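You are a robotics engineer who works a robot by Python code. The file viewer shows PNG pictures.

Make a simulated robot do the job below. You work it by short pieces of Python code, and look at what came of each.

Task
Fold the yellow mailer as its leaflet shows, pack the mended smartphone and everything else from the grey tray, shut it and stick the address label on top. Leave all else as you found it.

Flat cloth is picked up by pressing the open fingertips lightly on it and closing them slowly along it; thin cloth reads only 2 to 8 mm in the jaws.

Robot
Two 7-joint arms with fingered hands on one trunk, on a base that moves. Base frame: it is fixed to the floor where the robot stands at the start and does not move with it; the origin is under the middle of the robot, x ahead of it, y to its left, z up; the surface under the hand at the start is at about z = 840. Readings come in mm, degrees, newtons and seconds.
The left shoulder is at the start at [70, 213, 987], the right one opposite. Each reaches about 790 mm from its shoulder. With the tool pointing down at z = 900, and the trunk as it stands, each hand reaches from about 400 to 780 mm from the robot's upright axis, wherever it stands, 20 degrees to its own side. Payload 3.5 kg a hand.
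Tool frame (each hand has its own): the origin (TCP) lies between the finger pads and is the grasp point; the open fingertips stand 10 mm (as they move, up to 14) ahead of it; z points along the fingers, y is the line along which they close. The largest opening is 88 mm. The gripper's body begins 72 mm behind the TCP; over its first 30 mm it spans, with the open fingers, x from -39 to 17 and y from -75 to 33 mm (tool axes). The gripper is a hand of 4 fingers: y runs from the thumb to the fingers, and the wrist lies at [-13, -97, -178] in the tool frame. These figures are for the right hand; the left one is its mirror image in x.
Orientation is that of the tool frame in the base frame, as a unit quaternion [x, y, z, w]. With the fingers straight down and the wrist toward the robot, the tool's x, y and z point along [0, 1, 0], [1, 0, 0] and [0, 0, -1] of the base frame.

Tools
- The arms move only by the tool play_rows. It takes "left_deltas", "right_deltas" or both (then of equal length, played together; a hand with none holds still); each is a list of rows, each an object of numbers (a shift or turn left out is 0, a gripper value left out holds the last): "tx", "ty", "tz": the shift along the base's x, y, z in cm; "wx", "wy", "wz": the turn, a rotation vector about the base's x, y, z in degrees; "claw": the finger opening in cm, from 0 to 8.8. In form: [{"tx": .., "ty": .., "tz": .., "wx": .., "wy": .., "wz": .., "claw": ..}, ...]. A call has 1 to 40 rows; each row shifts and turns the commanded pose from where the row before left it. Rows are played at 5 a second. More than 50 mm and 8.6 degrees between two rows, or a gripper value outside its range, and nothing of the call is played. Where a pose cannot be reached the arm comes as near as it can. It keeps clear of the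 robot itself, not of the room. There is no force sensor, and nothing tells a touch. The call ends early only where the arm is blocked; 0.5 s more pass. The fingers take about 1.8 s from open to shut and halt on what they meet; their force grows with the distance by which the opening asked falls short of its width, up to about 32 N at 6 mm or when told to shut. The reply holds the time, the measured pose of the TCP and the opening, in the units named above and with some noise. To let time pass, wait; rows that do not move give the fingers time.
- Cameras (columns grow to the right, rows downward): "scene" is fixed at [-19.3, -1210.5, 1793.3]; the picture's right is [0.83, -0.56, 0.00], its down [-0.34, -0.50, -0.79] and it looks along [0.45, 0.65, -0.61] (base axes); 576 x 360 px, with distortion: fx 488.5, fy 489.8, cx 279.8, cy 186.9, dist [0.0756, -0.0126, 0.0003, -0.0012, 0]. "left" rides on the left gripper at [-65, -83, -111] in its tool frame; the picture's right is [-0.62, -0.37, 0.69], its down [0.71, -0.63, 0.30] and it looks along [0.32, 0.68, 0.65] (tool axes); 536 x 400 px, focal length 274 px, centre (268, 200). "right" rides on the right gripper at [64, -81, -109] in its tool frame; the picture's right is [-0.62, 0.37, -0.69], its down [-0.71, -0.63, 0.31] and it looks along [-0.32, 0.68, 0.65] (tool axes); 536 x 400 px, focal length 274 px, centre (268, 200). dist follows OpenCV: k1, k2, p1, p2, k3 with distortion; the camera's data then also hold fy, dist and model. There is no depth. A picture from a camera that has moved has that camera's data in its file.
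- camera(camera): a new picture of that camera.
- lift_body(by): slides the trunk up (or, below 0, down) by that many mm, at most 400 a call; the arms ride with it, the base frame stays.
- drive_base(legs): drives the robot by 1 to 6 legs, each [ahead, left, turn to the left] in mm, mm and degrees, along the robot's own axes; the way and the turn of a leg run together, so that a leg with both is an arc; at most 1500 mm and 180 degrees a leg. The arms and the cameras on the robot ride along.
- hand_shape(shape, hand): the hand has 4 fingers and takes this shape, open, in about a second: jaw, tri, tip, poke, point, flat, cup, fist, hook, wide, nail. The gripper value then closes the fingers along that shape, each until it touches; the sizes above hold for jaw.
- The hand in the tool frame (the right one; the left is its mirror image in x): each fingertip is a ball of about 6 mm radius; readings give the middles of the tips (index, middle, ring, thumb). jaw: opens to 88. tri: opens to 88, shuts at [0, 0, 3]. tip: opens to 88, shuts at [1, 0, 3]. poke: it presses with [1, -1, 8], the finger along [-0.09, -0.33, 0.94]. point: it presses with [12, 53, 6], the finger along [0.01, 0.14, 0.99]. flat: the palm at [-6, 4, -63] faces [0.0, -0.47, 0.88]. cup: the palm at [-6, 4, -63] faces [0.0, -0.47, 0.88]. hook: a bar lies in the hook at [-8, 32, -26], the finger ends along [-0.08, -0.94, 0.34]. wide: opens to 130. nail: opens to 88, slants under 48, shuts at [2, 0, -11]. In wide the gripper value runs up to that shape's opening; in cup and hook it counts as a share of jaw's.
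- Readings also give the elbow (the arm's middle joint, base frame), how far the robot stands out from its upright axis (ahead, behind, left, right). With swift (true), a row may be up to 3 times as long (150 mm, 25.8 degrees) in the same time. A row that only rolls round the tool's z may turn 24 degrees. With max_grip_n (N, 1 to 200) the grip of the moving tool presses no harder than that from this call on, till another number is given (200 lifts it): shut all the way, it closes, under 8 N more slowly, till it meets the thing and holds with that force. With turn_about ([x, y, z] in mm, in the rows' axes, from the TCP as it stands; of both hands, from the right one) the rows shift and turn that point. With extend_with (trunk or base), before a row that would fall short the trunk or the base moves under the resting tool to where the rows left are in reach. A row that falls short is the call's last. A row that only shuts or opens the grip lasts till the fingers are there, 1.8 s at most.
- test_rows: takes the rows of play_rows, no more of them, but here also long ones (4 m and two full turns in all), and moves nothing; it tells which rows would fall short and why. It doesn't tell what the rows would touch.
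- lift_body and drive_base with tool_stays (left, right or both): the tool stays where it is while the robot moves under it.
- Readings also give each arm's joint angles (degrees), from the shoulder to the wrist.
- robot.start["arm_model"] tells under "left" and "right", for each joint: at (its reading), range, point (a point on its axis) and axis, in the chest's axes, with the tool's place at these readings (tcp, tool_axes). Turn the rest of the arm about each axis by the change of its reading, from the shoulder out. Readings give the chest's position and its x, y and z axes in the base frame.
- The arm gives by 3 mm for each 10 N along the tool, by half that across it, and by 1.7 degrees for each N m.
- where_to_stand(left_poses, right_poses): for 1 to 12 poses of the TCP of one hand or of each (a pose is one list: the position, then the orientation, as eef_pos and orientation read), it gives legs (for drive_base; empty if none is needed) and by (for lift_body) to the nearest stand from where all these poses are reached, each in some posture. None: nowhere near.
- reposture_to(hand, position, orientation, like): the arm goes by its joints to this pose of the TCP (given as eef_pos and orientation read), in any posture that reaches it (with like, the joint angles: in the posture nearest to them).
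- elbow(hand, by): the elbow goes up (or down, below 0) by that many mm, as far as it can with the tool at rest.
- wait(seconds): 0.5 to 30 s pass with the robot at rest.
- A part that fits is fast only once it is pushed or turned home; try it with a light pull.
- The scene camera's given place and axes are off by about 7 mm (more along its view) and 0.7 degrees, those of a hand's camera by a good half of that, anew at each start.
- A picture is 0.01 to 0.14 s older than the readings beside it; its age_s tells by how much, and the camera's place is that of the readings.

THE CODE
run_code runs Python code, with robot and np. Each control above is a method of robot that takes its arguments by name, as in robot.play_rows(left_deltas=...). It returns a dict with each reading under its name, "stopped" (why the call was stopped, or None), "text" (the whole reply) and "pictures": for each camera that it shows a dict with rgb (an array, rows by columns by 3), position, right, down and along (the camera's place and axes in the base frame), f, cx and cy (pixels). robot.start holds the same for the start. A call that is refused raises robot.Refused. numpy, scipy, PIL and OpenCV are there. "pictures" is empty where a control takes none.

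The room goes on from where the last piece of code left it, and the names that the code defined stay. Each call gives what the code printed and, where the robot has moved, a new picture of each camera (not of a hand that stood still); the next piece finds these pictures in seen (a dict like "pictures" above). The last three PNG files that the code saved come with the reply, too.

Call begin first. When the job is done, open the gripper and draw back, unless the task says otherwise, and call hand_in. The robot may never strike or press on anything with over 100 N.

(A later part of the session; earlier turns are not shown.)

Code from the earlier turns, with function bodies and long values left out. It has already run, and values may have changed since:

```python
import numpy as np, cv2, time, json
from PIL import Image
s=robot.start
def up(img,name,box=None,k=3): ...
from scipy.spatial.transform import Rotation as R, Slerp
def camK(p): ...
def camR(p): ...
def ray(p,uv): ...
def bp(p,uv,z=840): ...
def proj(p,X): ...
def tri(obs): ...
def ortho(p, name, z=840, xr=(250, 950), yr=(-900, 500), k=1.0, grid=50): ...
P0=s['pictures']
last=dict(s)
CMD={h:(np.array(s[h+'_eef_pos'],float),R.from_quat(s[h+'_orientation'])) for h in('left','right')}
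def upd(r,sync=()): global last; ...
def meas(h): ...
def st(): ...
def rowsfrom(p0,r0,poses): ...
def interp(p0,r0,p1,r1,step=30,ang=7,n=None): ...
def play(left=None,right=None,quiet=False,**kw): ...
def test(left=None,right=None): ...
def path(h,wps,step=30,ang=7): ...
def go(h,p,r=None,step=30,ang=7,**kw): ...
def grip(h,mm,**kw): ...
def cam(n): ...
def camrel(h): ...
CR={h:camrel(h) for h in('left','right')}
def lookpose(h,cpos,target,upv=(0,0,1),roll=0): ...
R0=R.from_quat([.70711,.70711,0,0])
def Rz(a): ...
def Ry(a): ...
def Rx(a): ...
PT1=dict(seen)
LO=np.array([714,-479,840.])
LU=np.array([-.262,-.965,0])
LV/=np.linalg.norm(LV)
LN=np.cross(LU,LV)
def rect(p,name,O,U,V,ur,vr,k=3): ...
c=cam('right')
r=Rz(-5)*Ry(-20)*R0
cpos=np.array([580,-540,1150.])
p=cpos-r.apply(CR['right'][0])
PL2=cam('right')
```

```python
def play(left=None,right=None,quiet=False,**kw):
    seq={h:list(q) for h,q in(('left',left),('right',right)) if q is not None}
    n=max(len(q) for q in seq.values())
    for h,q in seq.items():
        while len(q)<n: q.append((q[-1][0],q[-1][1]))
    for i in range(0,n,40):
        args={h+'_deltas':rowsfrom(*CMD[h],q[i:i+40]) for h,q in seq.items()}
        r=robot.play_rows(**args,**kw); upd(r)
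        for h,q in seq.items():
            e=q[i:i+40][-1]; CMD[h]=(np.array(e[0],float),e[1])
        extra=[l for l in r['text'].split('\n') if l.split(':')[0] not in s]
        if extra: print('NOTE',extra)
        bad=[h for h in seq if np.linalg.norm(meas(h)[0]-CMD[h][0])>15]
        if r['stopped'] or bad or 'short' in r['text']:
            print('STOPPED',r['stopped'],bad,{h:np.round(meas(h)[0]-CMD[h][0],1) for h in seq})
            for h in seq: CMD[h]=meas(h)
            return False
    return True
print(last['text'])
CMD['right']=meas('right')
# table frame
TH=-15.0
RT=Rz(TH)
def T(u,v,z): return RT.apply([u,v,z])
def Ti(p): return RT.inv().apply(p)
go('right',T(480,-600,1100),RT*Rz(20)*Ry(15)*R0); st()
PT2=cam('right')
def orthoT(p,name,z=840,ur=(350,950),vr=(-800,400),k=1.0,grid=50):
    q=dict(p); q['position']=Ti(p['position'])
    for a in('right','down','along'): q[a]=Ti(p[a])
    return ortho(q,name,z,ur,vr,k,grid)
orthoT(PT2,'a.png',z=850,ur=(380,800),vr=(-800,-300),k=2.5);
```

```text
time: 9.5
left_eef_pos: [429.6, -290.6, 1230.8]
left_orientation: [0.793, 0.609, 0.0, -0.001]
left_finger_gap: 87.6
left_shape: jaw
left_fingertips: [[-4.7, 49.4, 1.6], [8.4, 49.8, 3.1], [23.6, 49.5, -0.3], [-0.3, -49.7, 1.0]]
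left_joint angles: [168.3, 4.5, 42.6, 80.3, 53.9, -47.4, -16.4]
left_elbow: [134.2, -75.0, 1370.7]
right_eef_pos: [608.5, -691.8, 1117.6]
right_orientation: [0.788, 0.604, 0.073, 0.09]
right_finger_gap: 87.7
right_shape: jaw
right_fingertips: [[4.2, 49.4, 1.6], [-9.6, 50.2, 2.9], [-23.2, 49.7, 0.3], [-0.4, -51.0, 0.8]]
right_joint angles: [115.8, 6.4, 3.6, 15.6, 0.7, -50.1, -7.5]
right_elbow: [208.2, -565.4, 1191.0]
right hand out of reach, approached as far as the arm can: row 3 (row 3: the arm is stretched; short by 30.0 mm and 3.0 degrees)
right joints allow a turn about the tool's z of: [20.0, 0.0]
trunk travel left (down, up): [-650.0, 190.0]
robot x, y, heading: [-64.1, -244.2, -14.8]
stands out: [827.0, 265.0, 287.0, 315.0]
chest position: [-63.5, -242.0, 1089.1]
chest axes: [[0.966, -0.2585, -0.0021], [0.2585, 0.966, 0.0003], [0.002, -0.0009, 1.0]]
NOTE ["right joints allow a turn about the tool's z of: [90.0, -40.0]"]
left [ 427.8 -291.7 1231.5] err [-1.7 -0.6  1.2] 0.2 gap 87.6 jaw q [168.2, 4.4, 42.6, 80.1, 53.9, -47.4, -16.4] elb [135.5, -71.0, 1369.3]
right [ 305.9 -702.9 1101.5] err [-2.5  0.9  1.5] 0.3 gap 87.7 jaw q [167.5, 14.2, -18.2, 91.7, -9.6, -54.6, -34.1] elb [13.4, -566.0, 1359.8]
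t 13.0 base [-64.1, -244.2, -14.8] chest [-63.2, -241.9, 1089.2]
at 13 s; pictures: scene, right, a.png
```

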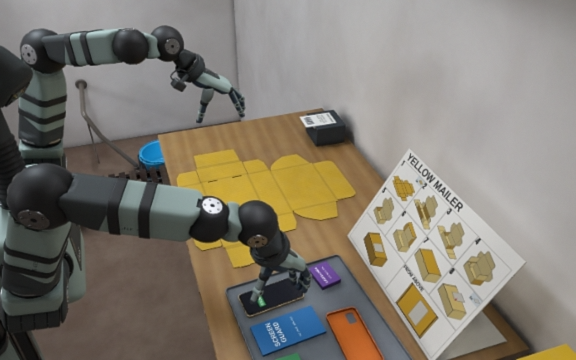

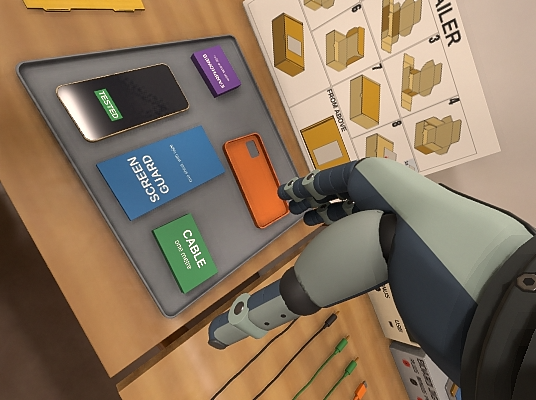

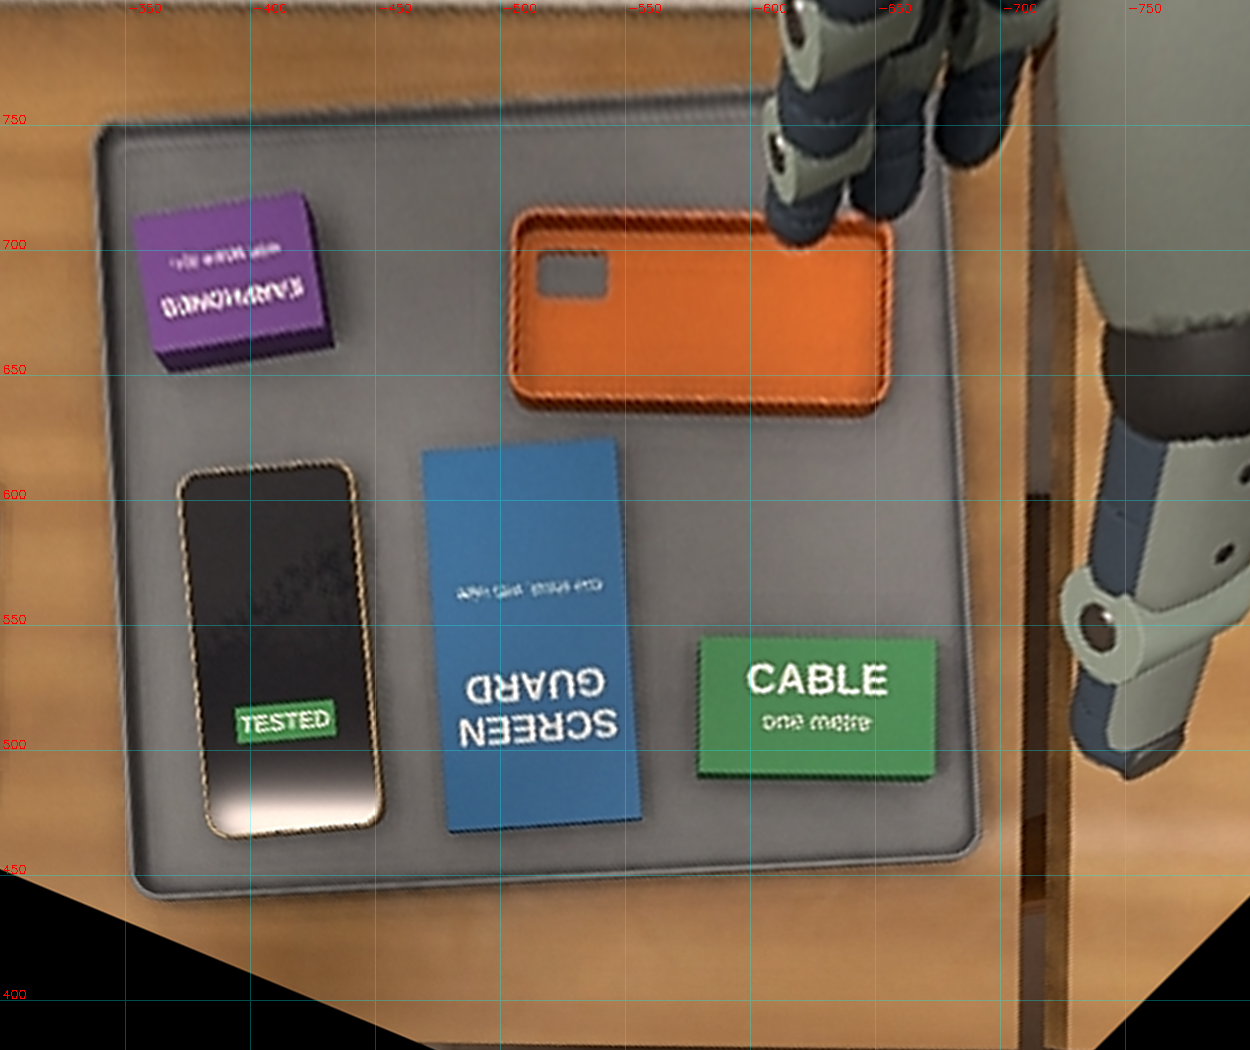

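```python
rect(PT2,'a.png',LO,LU,LV,(190,430),(80,300),k=4);
go('right',T(480,-520,1200),RT*R0)
r=robot.drive_base(legs=[[30,245,0]]); upd(r,('left','right')); st()
play(left=path('left',[(T(480,120,1120),RT*Rz(-20)*Ry(15)*R0)]),right=path('right',[(T(480,-140,1120),RT*Rz(20)*Ry(15)*R0)])); st()
B1=cam('left');B2=cam('right')
orthoT(B1,'b.png',z=842,ur=(350,950),vr=(-350,350),k=2);orthoT(B2,'c.png',z=842,ur=(350,950),vr=(-350,350),k=2);
```

```text
NOTE ["right joints allow a turn about the tool's z of: [0.0, -60.0]"]
left [ 520.8  -62.8 1230.6] err [0. 0. 0.] 0.0 gap 87.6 jaw q [168.2, 4.4, 42.6, 80.2, 53.9, -47.4, -16.4] elb [230.7, 158.5, 1371.2]
right [ 418.9 -394.6 1201.2] err [0. 0. 0.] 0.0 gap 87.7 jaw q [169.6, -16.2, -44.2, 93.3, -56.3, -38.6, 17.6] elb [128.4, -195.4, 1369.6]
t 16.8 base [27.0, -12.4, -15.0] chest [28.6, -13.6, 1089.3]
NOTE ["right hand out of reach, approached as far as the arm can: row 3 (row 3: the arm would meet the robot's body; short by 15.0 mm and 2.0 degrees)", "left joints allow a turn about the tool's z of: [70.0, -50.0]", "right joints allow a turn about the tool's z of: [0.0, -80.0]"]
STOPPED None ['left', 'right'] {'left': array([ 10. , -21.3,  44.4]), 'right': array([ -4.4, -83.3,  49.3])}
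left [ 504.7  -29.6 1164.4] err [0. 0. 0.] 0.0 gap 87.6 jaw q [166.3, 14.9, 42.8, 94.0, 48.5, -45.7, -22.8] elb [251.4, 205.4, 1363.5]
right [ 423.  -342.8 1169.3] err [0. 0. 0.] 0.0 gap 87.7 jaw q [169.3, -20.3, -39.0, 96.7, -59.2, -39.5, 17.0] elb [133.0, -177.6, 1360.6]
t 18.5 base [27.0, -12.3, -15.0] chest [28.3, -14.1, 1089.3]
at 19 s; pictures: scene, right, left, a.png, b.png, c.png
```

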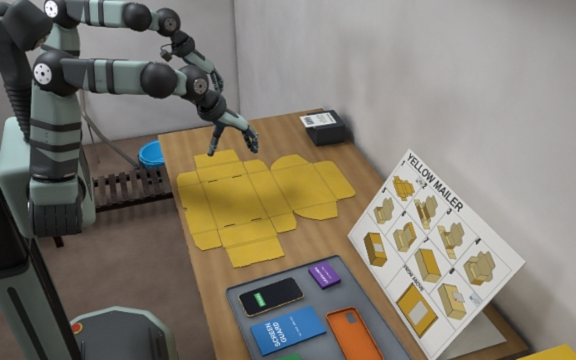

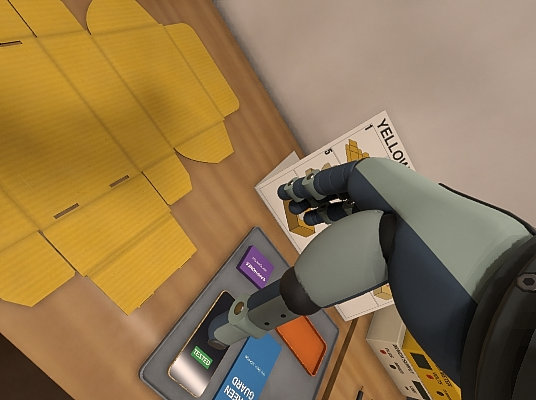

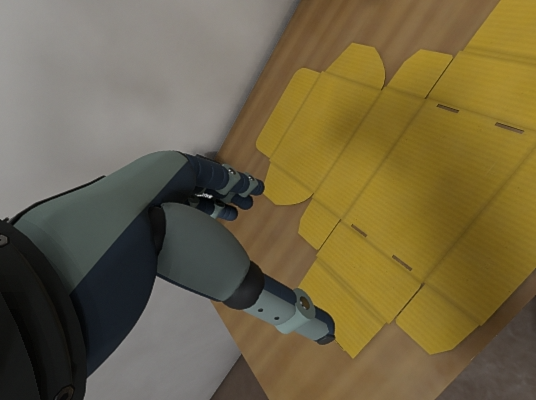

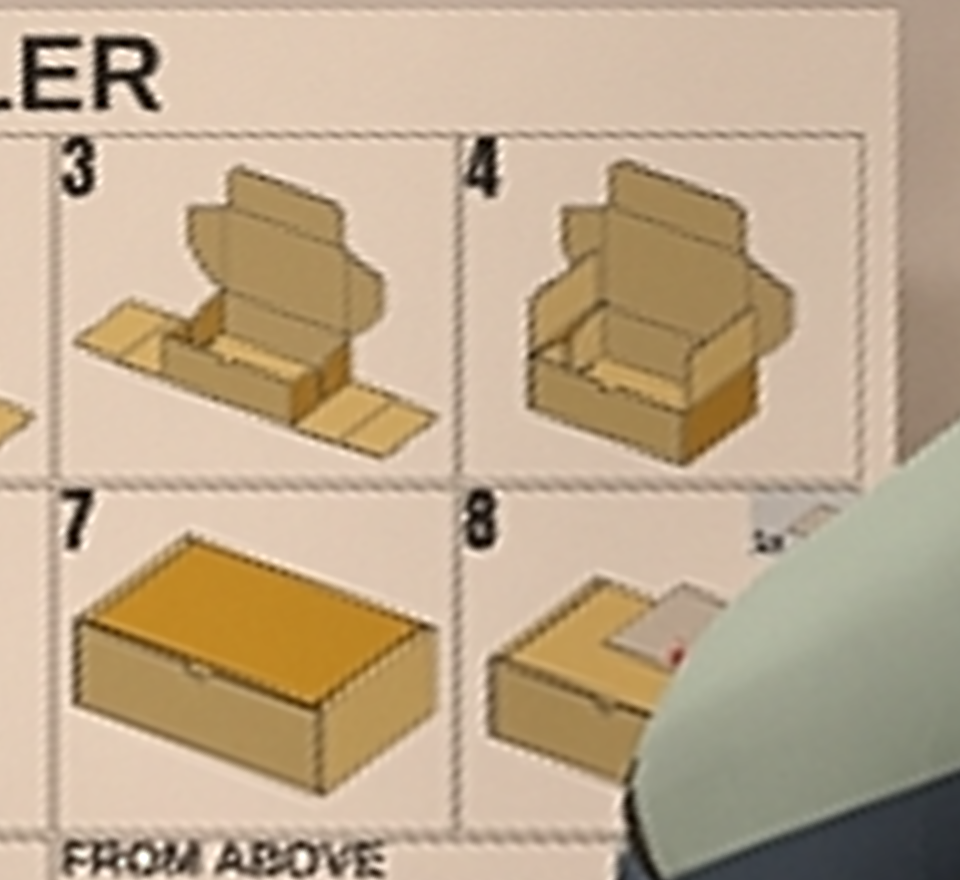

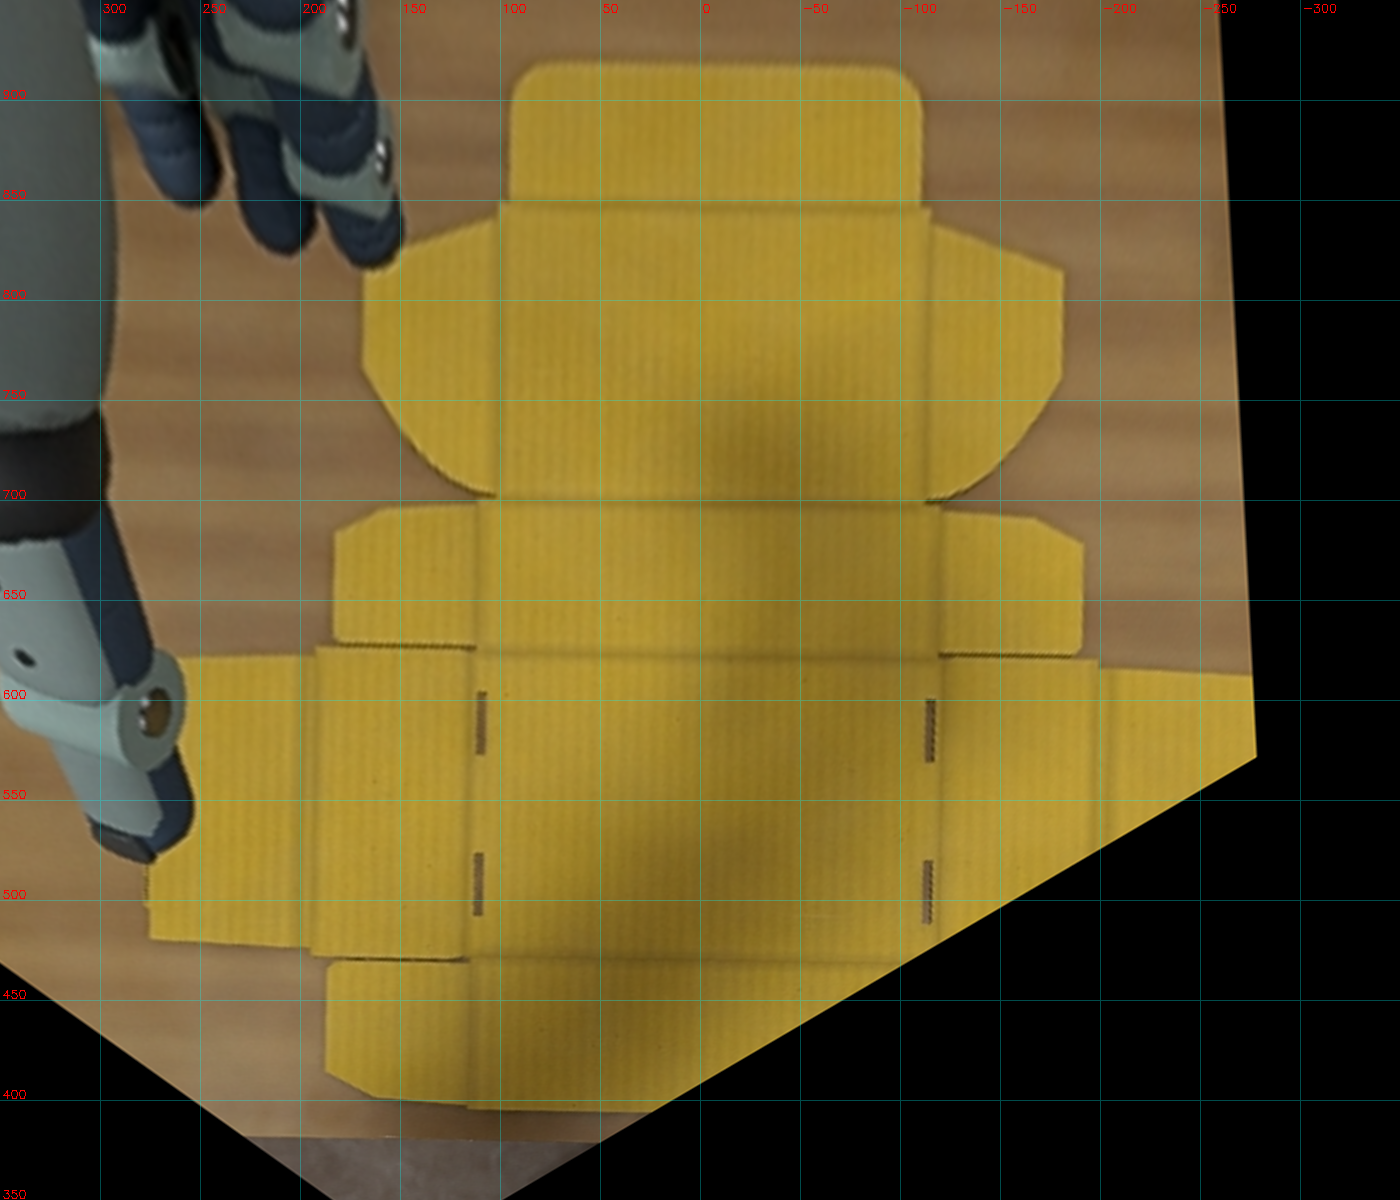

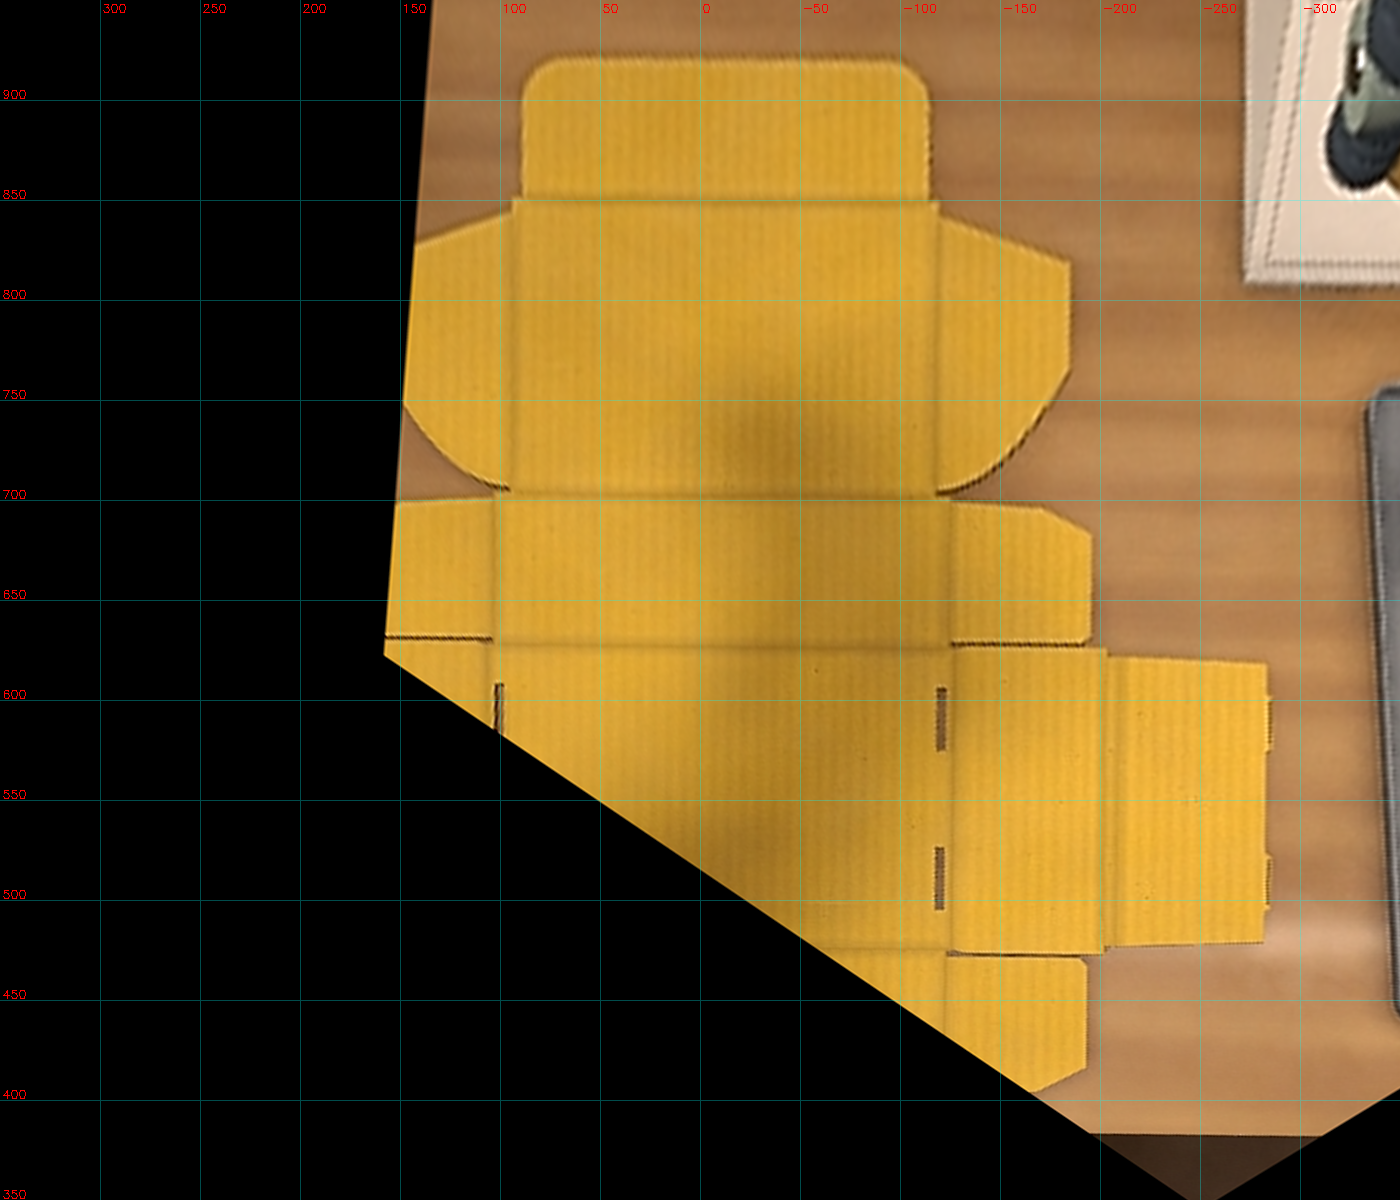

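```python
AM=s['arm_model']
from scipy.optimize import least_squares
def rod(a,t):
    K=np.array([[0,-a[2],a[1]],[a[2],0,-a[0]],[-a[1],a[0],0]]);return np.eye(3)+np.sin(t)*K+(1-np.cos(t))*K@K
AMn={h:dict(at=np.array(AM[h]['at']),pt=np.array(AM[h]['point']),ax=np.array([np.array(a)/np.linalg.norm(a) for a in AM[h]['axis']]),tcp=np.array(AM[h]['tcp']),R=np.array(AM[h]['tool_axes']).T,rng=np.array(AM[h]['range'])) for h in('left','right')}
def fk(h,q):
    m=AMn[h];Rm=np.eye(3);t=np.zeros(3);pts=[];axs=[]
    for i in range(7):
        pts.append(Rm@m['pt'][i]+t);axs.append(Rm@m['ax'][i])
        Ri=rod(m['ax'][i],np.radians(q[i]-m['at'][i]));ti=m['pt'][i]-Ri@m['pt'][i]
        t=Rm@ti+t;Rm=Rm@Ri
    return Rm@m['tcp']+t,Rm@m['R'],np.array(pts),np.array(axs)
def chest(): return np.array(last['chest position']),np.array(last['chest axes']).T
def ik(h,p,r,q0,ch=None,it=60,center=0.0):
    c,C=ch if ch is not None else chest()
    pt=C.T@(np.array(p)-c);Rt=C.T@r.as_matrix();m=AMn[h];q=np.array(q0,float)
    lo,hi=m['rng'][:,0]+1,m['rng'][:,1]-1
    for k in range(it):
        x,Rm,pts,axs=fk(h,q)
        e=np.r_[pt-x,200*R.from_matrix(Rt@Rm.T).as_rotvec()]
        J=np.r_[np.cross(axs,x-pts).T,200*axs.T]
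        Jp=J.T@np.linalg.inv(J@J.T+100*np.eye(6))
        dq=np.degrees(Jp@e)
        if center and k<it-10:
            u=(q-(lo+hi)/2)/((hi-lo)/2); dq+=(np.eye(7)-Jp@J)@(-center*20*u**3)
        n=np.abs(dq).max()
        if n>20:dq*=20/n
        q=np.clip(q+dq,lo,hi)
        if n<0.02:break
    x,Rm,pts,axs=fk(h,q)
    e=np.r_[pt-x,200*R.from_matrix(Rt@Rm.T).as_rotvec()]
    return q,np.linalg.norm(e),(C@pts.T).T+c
def iks(h,p,r,ch=None,n=12,show=True):
    rng=np.random.default_rng(0);m=AMn[h];out=[]
    for i in range(n):
        q0=m['rng'][:,0]+rng.random(7)*(m['rng'][:,1]-m['rng'][:,0]);q0[0]=rng.uniform(0,170);q0[1]=rng.uniform(0,80)
        q,e,pts=ik(h,p,r,q0,ch,center=0.5)
        if e<3 and not any(np.abs(q-o[0]).max()<15 for o in out): out.append((q,np.minimum(q-m['rng'][:,0],m['rng'][:,1]-q).min(),pts))
    out.sort(key=lambda o:-o[1])
    if show:
        for q,mg,pts in out: print(h,np.round(q),'margin',round(mg),'elbow T',np.round(Ti(pts[3])),'wrist',np.round(Ti(pts[6])))
    return out
for h in('left','right'):
    x,Rm,pts,_=fk(h,last[h+'_joint angles']);c,C=chest();print(C@x+c,last[h+'_eef_pos'])
for dz in(-100,0,100):
    c,C=chest();print('chest',c[2]+dz)
    iks('right',T(550,-50,850),RT*Rz(20)*R0,ch=(c+[0,0,dz],C))
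    iks('right',T(550,-200,850),RT*Rz(90)*R0,ch=(c+[0,0,dz],C))
```

```text
[ 503.06278418  -28.38895662 1163.05565925] [504.7, -29.6, 1164.4]
[ 421.49121035 -341.30582058 1167.76142619] [423.0, -342.8, 1169.3]
chest 989.3
right [133.  19.  53. 108.  43.   2. -21.] margin 36 elbow T [ 322. -290. 1170.] wrist [494. -84. 984.]
right [145.   6.  33. 109.  22.  -3. -11.] margin 25 elbow T [ 289. -235. 1215.] wrist [494. -84. 984.]
right [ 131.   36.   35.   85.   21.  -56. -107.] margin 39 elbow T [ 303. -380. 1132.] wrist [ 563. -264.  984.]
right [135.  20.  -0.  83. -40. -53. -71.] margin 35 elbow T [ 316. -317. 1165.] wrist [ 563. -264.  984.]
right [ -57.  140. -128.   82.   44.  -53. -121.] margin 7 elbow T [ 310. -392. 1105.] wrist [ 562. -264.  984.]
chest 1089.3
right [120.  17.  49. 108.  38.  16. -23.] margin 36 elbow T [ 361. -283. 1213.] wrist [494. -84. 984.]
right [133.  -1.  25. 109.  13.  11.  -9.] margin 22 elbow T [ 334. -201. 1269.] wrist [494. -84. 984.]
right [ 38.   4. 137. 104. -68. 104. 141.] margin 10 elbow T [ 300. -217.  868.] wrist [494. -84. 984.]
right [ 122.   31.   21.   85.   -3.  -47. -100.] margin 48 elbow T [ 333. -362. 1202.] wrist [ 562. -264.  984.]
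right [123.  18.  -2.  82. -38. -43. -80.] margin 41 elbow T [ 351. -312. 1215.] wrist [ 562. -264.  984.]
chest 1189.3
right [104.  15.  46. 101.  30.  26. -30.] margin 38 elbow T [ 387. -274. 1239.] wrist [494. -84. 984.]
right [ 106.   30.   24.   78.   -5.  -42. -106.] margin 53 elbow T [ 359. -355. 1234.] wrist [ 562. -264.  984.]
right [107.  17.  -1.  74. -40. -37. -83.] margin 40 elbow T [ 378. -307. 1241.] wrist [ 562. -264.  984.]
at 19 s; pictures: none, as the robot has not moved
```

```python
r=robot.lift_body(by=80); upd(r,('left','right'))
def repost(h,p,r,like=None):
    if like is None: like=iks(h,p,r,show=False)[0][0]
    o=robot.reposture_to(hand=h,position=[float(x) for x in p],orientation=[float(x) for x in r.as_quat()],like=[float(x) for x in like]); upd(o)
    CMD[h]=(np.array(p,float),r)
    if o['stopped']: print('STOPPED',o['stopped']); CMD[h]=meas(h)
    return o
def OR(h,yaw=0,pitch=0,roll=0):
    # yaw>0: turned inward ; pitch>0: fingers point forward(out from wrist); roll about finger-closing axis
    sg=1 if h=='right' else -1
    return RT*Rz(sg*yaw)*Ry(-pitch)*Rx(sg*roll)*R0
for h,v in(('right',-200),('left',200)):
    iks(h,T(520,v,1050),OR(h,30))
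    repost(h,T(520,v,1050),OR(h,30))
st()
CAL=[]
def snap(hs=('left','right')):
    o=[]
    for h in hs:
        r=robot.camera(camera=h); p=r['pictures'][h]; p['cam']=h; o.append(p)
    return o
robot.wait(seconds=0.5); CAL+=snap()
```

```text
right [133.  55.  60. 117.  53.  -5. -55.] margin 27 elbow T [ 251. -445. 1287.] wrist [ 471. -243. 1184.]
right [ -48.  125. -118.  117.   54.   -4.  -55.] margin 18 elbow T [ 252. -446. 1282.] wrist [ 471. -243. 1184.]
right [112.  58.  90. 115.  69.  -0. -59.] margin 15 elbow T [ 271. -452. 1233.] wrist [ 471. -243. 1184.]
right [159.   6.  -9. 119. -22. -10. -32.] margin 11 elbow T [ 232. -254. 1429.] wrist [ 471. -243. 1184.]
left [133.  56.  60. 116.  53.  -5. -57.] margin 28 elbow T [ 244.  438. 1284.] wrist [ 471.  243. 1184.]
left [ -48.  124. -118.  116.   54.   -5.  -57.] margin 18 elbow T [ 246.  440. 1280.] wrist [ 471.  243. 1184.]
left [108.  59.  95. 114.  71.   0. -62.] margin 13 elbow T [ 267.  446. 1224.] wrist [ 471.  243. 1184.]
left [158.   5. -12. 118. -25. -10. -33.] margin 12 elbow T [ 234.  241. 1429.] wrist [ 471.  243. 1184.]
left [ 554.6   58.1 1050.3] err [ 0.6 -0.5  0.3] 0.4 gap 87.6 jaw q [136.5, 55.1, 55.4, 116.4, 50.9, -5.9, -56.2] elb [345.3, 359.5, 1290.9]
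right [ 450.8 -327.7 1050.3] err [0.3 0.1 0.3] 0.3 gap 87.6 jaw q [135.0, 53.7, 57.5, 116.9, 51.5, -5.0, -54.1] elb [124.2, -488.2, 1293.5]
t 25.0 base [27.0, -12.3, -15.0] chest [29.7, -15.4, 1167.9]
at 26 s; pictures: scene, right, left
```

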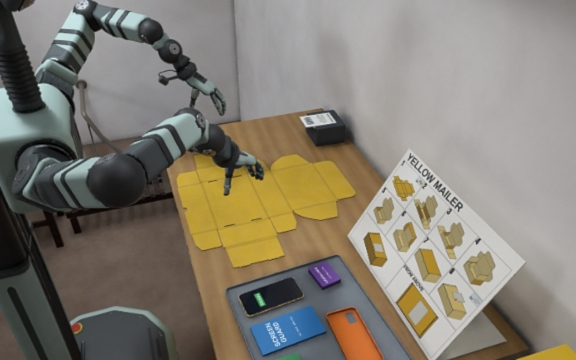

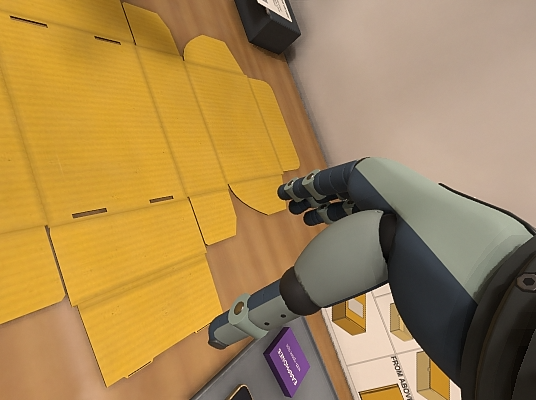

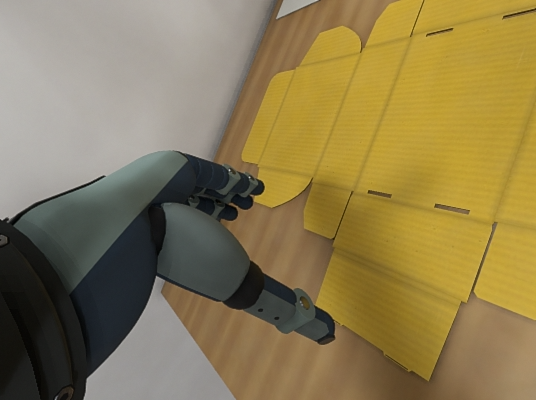

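```python
def play(left=None,right=None,**kw):
    seq={h:list(q) for h,q in(('left',left),('right',right)) if q is not None}
    n=max(len(q) for q in seq.values())
    for h,q in seq.items():
        while len(q)<n: q.append((q[-1][0],q[-1][1]))
    for i in range(0,n,40):
        args={h+'_deltas':rowsfrom(*CMD[h],q[i:i+40]) for h,q in seq.items()}
        r=robot.play_rows(**args,**kw); upd(r)
        for h,q in seq.items():
            e=q[i:i+40][-1]; CMD[h]=(np.array(e[0],float),e[1])
        extra=[l for l in r['text'].split('\n') if l.split(':')[0] not in s and 'joints allow' not in l]
        if extra: print('NOTE',extra)
        bad=[h for h in seq if np.linalg.norm(meas(h)[0]-CMD[h][0])>15]
        if r['stopped'] or bad or 'short' in r['text']:
            print('STOPPED',r['stopped'],bad,{h:np.round(meas(h)[0]-CMD[h][0],1) for h in seq})
            for h in seq: CMD[h]=meas(h)
            return False
    return True
def both(L,Rr,step=30,ang=7,**kw):
    a=path('left',L,step,ang);b=path('right',Rr,step,ang)
    return play(left=a,right=b,**kw)
def snap(hs=('left','right')):
    o=[]
    for h in hs:
        r=robot.camera(camera=h); p=dict(r['pictures'][h]); p['cam']=h; o.append(p)
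    return o
for (u,v,z,yaw,pit) in[(500,130,980,15,-20),(560,150,980,70,-15),(600,130,1050,0,-30),(560,240,930,60,0)]:
    ok=both([(T(u,v,z),OR('left',yaw,pit))],[(T(u,-v,z),OR('right',yaw,pit))])
    upd(robot.wait(seconds=0.6)); CAL+=snap(); print(ok)
st()
def mont(ims,name,cols=2,k=1):
    ims=[cv2.resize(i,None,fx=k,fy=k,interpolation=cv2.INTER_CUBIC) if k!=1 else i for i in ims]
    H=max(i.shape[0] for i in ims);W=max(i.shape[1] for i in ims);rows=-(-len(ims)//cols)
    M=np.zeros((H*rows,W*cols,3),np.uint8)
    for j,i in enumerate(ims): M[j//cols*H:j//cols*H+i.shape[0],j%cols*W:j%cols*W+i.shape[1]]=i
    Image.fromarray(M).save(name)
mont([p['rgb'] for p in CAL[2:]],'a.png')
```

```text
True
True
True
True
left [602.6  87.5 929.2] err [-0.4  0.6 -0.8] 0.1 gap 87.6 jaw q [118.4, 52.1, 43.3, 93.6, 27.0, -25.6, -98.3] elb [383.7, 341.8, 1240.6]
right [ 479.6 -377.1  930.5] err [ 0.8 -0.3  0.5] 0.3 gap 87.6 jaw q [117.3, 51.3, 45.4, 94.1, 28.3, -24.1, -97.3] elb [162.9, -497.6, 1242.6]
t 37.6 base [27.0, -12.3, -15.0] chest [29.4, -15.7, 1168.5]
at 38 s; pictures: scene, right, left, a.png
```

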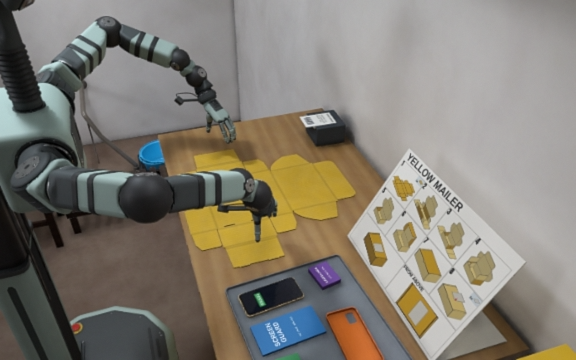

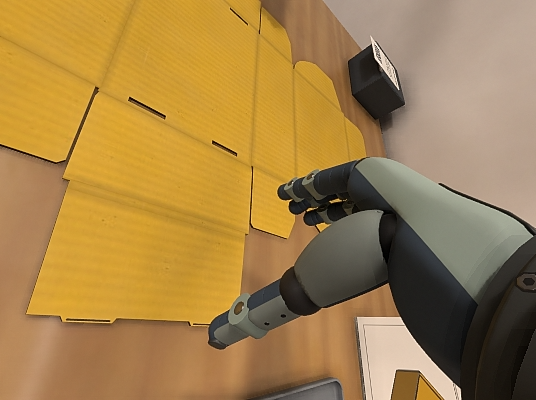

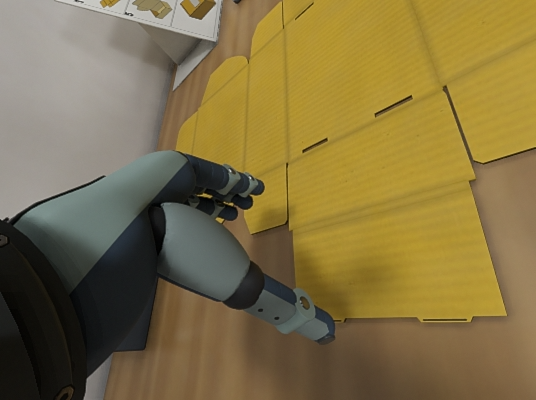

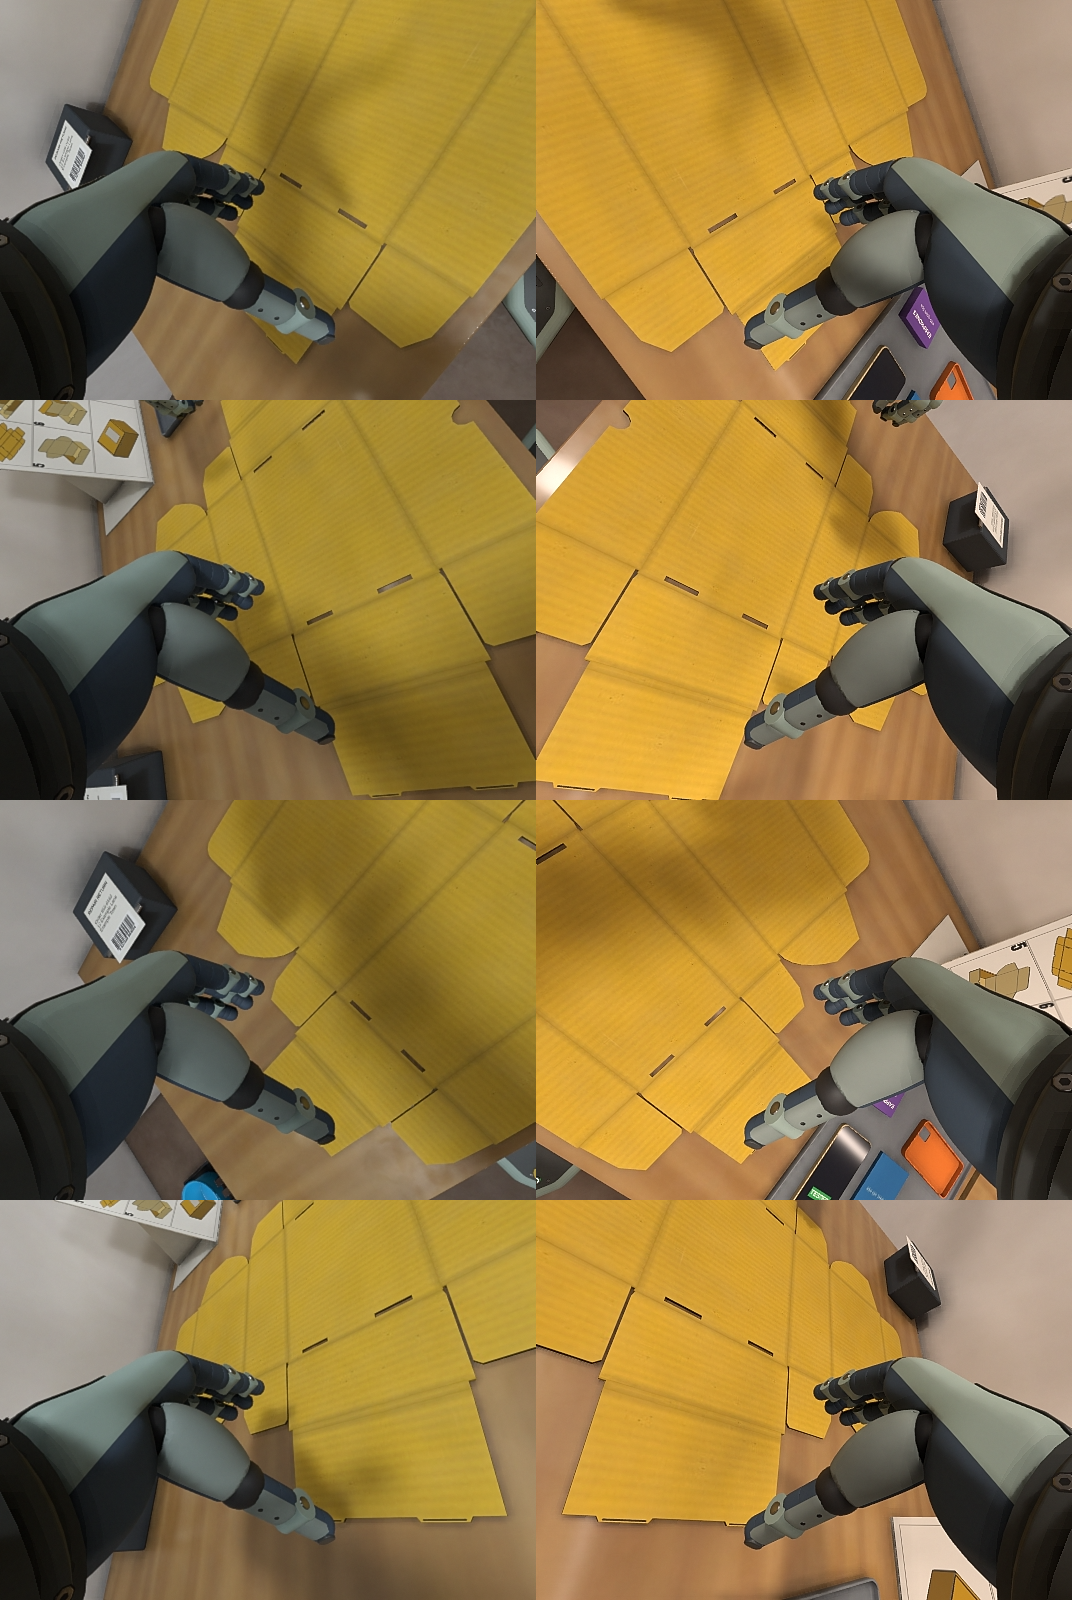

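```python
for p,h in((P0['left'],'left'),(P0['right'],'right'),(B1,'left'),(B2,'right'),(PT1['left'],'left'),(P0['scene'],'scene')):
    q=dict(p);q['cam']=h;CAL.append(q)
FE={'sRn':(511,-119),'sRf':(590,-120),'sLn':(510,107),'sLf':(591,106),'cRn':(479,-282),'cRf':(618,-283),'cLn':(482,270),'cLf':(624,270),
'eRn':(472,-192),'eRn2':(417,-193),'eLn':(471,183),'eLn2':(417,183),'eRf':(628,-195),'eLf':(630,180),'dR':(818,-185),'dL':(818,165),'tR':(846,-117),'tL':(848,95),'nR':(702,-125),'nL':(704,106),'notch':(402,-5)}
def yel(im):
    im=im.astype(np.float32);y=(im[...,1]-im[...,2])/(im[...,1]+im[...,2]+25)
    return y
def patch(p,u,v,z,half,k=3):
    xs=np.arange(half,-half-1e-6,-1/k);XX,YY=np.meshgrid(u+xs,v+xs,indexing='ij')
    uv=proj(p,RT.apply(np.c_[XX.ravel(),YY.ravel(),np.full(XX.size,z)])).astype(np.float32).reshape(*XX.shape,2)
    ok=(uv[...,0].min()>1)&(uv[...,0].max()<p['rgb'].shape[1]-2)&(uv[...,1].min()>1)&(uv[...,1].max()<p['rgb'].shape[0]-2)
    return cv2.remap(p['rgb'],uv[...,0],uv[...,1],cv2.INTER_LINEAR),ok
def ym(im):
    y=yel(im);hi=np.percentile(y,90);return np.clip((y/hi-0.62)/0.3,0,1).astype(np.float32)
OBS=[];refs=[]
for n,(u,v) in FE.items():
    hs=20 if n[0]=='s' else 14
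    c=[]
    for i,p in enumerate(CAL):
        im,ok=patch(p,u,v,843,hs+8)
        if ok and (im[...,0].astype(int)-im[...,2]<15).mean()<0.02:
            d=p['position']-T(u,v,843); c.append((np.linalg.norm(d)**2/d[2]*(274/p['f']),i,im))
    c.sort(key=lambda x:x[0])
    if len(c)<2: continue
    ref=ym(c[0][2])[24:-24,24:-24]; refs.append(c[0][2][24:-24,24:-24])
    for _,i,im in c:
        m=cv2.matchTemplate(ym(im),ref,cv2.TM_CCOEFF_NORMED);_,sc,_,(a,b)=cv2.minMaxLoc(m)
        if sc>0.6 and 0<a<48 and 0<b<48:
            OBS.append((n,i,proj(CAL[i],T(u-(b-24)/3,v-(a-24)/3,843))[0],sc))
print(len(OBS))
names=sorted(set(o[0] for o in OBS));cams=['left','right','scene']
def corr(p,d):
    q=dict(p);Rc=camR(p).T;q['position']=np.array(p['position'])+Rc@d[:3];Rn=Rc@R.from_rotvec(np.radians(d[3:6])).as_matrix()
    q['right'],q['down'],q['along']=Rn.T;return q
def res(x):
    cs=[corr(p,x[6*cams.index(p['cam']):][:6]) for p in CAL];X=x[18:].reshape(-1,3)
    r=[proj(cs[i],RT.apply(X[names.index(n)]))[0]-uv for n,i,uv,sc in OBS]
    return np.r_[np.ravel(r)/0.6,x[:18]/np.r_[[3,3,3,.4,.4,.4]*2,[5,5,8,.6,.6,.6]]]
x0=np.r_[np.zeros(18),np.ravel([[*FE[n],843] for n in names])]
so=least_squares(res,x0,loss='soft_l1')
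print(np.round(so.x[:18].reshape(3,6),2),np.median(np.abs(so.fun))*0.6,np.sqrt(np.mean(so.fun**2))*0.6)
for j,n in enumerate(names): print(n,np.round(so.x[18+3*j:21+3*j],1),sum(o[0]==n for o in OBS))
mont(refs,'a.png',cols=7)
```

```text
113
[[ 1.530e+00  4.030e+00 -7.180e+00 -2.500e-01 -2.700e-01 -3.400e-01]
 [-1.550e+00 -8.000e-02 -1.355e+01  2.100e-01 -3.400e-01  2.000e-02]
 [-4.200e-01 -3.400e-01 -2.500e-01  1.500e-01 -2.000e-01  1.000e-02]] 0.26213432524524194 0.4930001493333445
cLf [618.5 271.5 842.5] 2
cLn [475.4 276.8 842.1] 4
cRf [ 612.4 -278.9  837.2] 3
cRn [ 468.4 -277.9  842.6] 3
dL [818.2 169.7 843.3] 6
dR [ 817.2 -178.7  846.9] 7
eLf [626.7 184.5 842.8] 7
eLn [468.5 188.4 843.4] 7
eLn2 [410.1 186.  844.2] 4
eRf [ 623.  -196.5  842.6] 7
eRn [ 464.6 -191.   842.7] 5
eRn2 [ 421.1 -141.2  962.9] 1
nL [703.9 112.  842.3] 8
nR [ 700.6 -119.5  843.1] 10
sLf [590.6 112.2 844.6] 8
sLn [508.4 112.6 844.4] 7
sRf [ 585.1 -123.3  842.6] 7
sRn [ 503.2 -122.7  843.3] 5
tL [848.8  98.8 844. ] 6
tR [ 848.9 -110.2  843.4] 6
at 38 s; pictures: a.png
```

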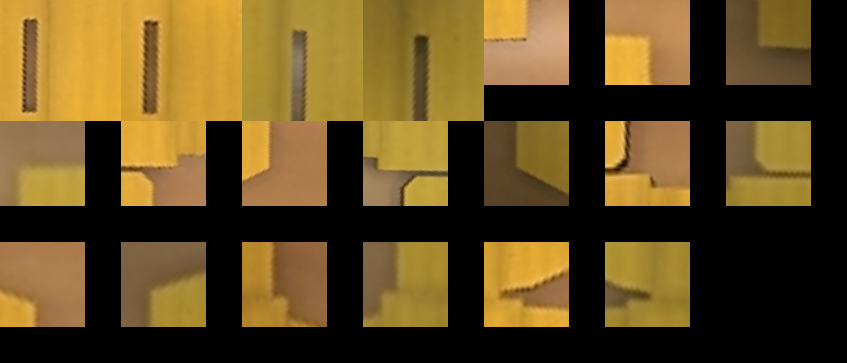

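```python
DC={c:so.x[6*i:6*i+6].copy() for i,c in enumerate(cams)}
def tips(h):
    p,r=meas(h); return p+r.apply(np.array(last[h+'_fingertips']))
ims=[]
for h in('left','right'):
    p=snap((h,))[0]; k=4
    im=cv2.resize(p['rgb'],None,fx=k,fy=k,interpolation=cv2.INTER_CUBIC)
    for q,col in((p,(255,0,0)),(corr(p,DC[h]),(0,255,0))):
        for t in tips(h):
            uv=proj(q,t)[0]; d=(t-q['position'])@q['along']
            cv2.circle(im,tuple(np.round((uv+.5)*k-.5).astype(int)),int(6*q['f']/d*k),col,1)
    ims.append(im[150*k:370*k,180*k:360*k])
mont(ims,'a.png')
```

```text
at 38 s; pictures: a.png
```

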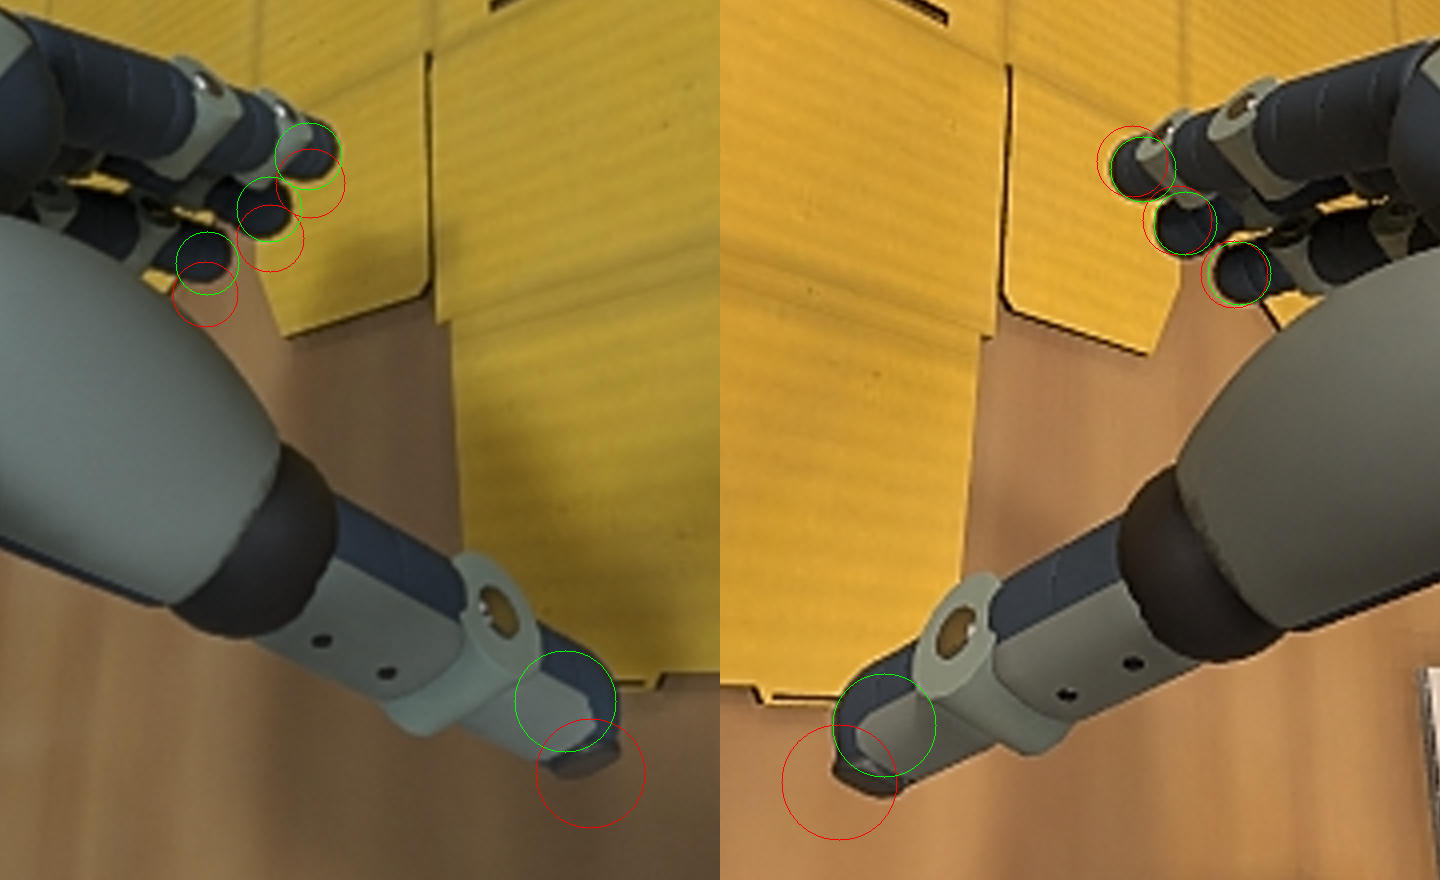

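```python
def cam(n):
    p=dict(robot.camera(camera=n)['pictures'][n]);p['cam']=n;return corr(p,DC[n])
def cc(p): return corr(p,DC[p['cam']])
ims=[orthoT(cc(p),None,z=843,ur=(370,940),vr=(-300,300),k=2.5,grid=0).astype(np.float32) for p in CAL if p['cam']!='scene']
A=np.array(ims);valid=(A[...,0]-A[...,2])>25
W=np.array([1/np.linalg.norm(p['position']-T(550,0,843))**4 for p in CAL if p['cam']!='scene'])[:,None,None]*valid
M=((A*W[...,None]).sum(0)/(W.sum(0)[...,None]+1e-20)).astype(np.uint8)
for u in range(400,940,50):
    cv2.line(M,(0,int((940-u)*2.5)),(12,int((940-u)*2.5)),(0,0,255),1);cv2.putText(M,str(u),(14,int((940-u)*2.5)+4),0,.4,(0,0,255))
Image.fromarray(M).save('a.png')
def shape(h,sh):
    upd(robot.hand_shape(shape=sh,hand=h)); print(h,sh,last[h+'_fingertips'],last[h+'_finger_gap'])
shape('right','nail');shape('left','poke')
for g in (48,30,15,0):
    grip('right',g); print(g,last['right_fingertips'],last['right_finger_gap'])
grip('right',40)
```

```text
right nail [[0.3, 46.8, 2.5], [-7.5, -3.3, -35.7], [-20.7, -5.5, -41.9], [-0.4, -51.0, 0.8]] 86.1
left poke [[-1.1, 5.3, 4.2], [7.2, -3.0, -35.5], [20.9, -6.4, -43.4], [-8.6, 0.7, -31.6]] 0.0
48 [[0.1, 28.2, -11.3], [-7.8, -3.8, -40.3], [-20.7, -6.0, -46.6], [0.1, -30.9, -9.4]] 47.7
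30 [[0.3, 20.7, -10.9], [-7.8, -3.8, -40.3], [-20.7, -6.0, -46.6], [0.9, -21.0, -11.5]] 30.1
15 [[2.4, 12.9, -10.5], [-8.3, -2.7, -40.1], [-20.9, -5.7, -45.9], [1.7, -13.0, -12.6]] 15.3
0 [[2.6, 3.2, -11.0], [-8.3, -2.7, -40.1], [-20.9, -5.7, -45.9], [1.8, -5.5, -11.7]] 0.0
at 47 s; pictures: scene, right, left, a.png
```

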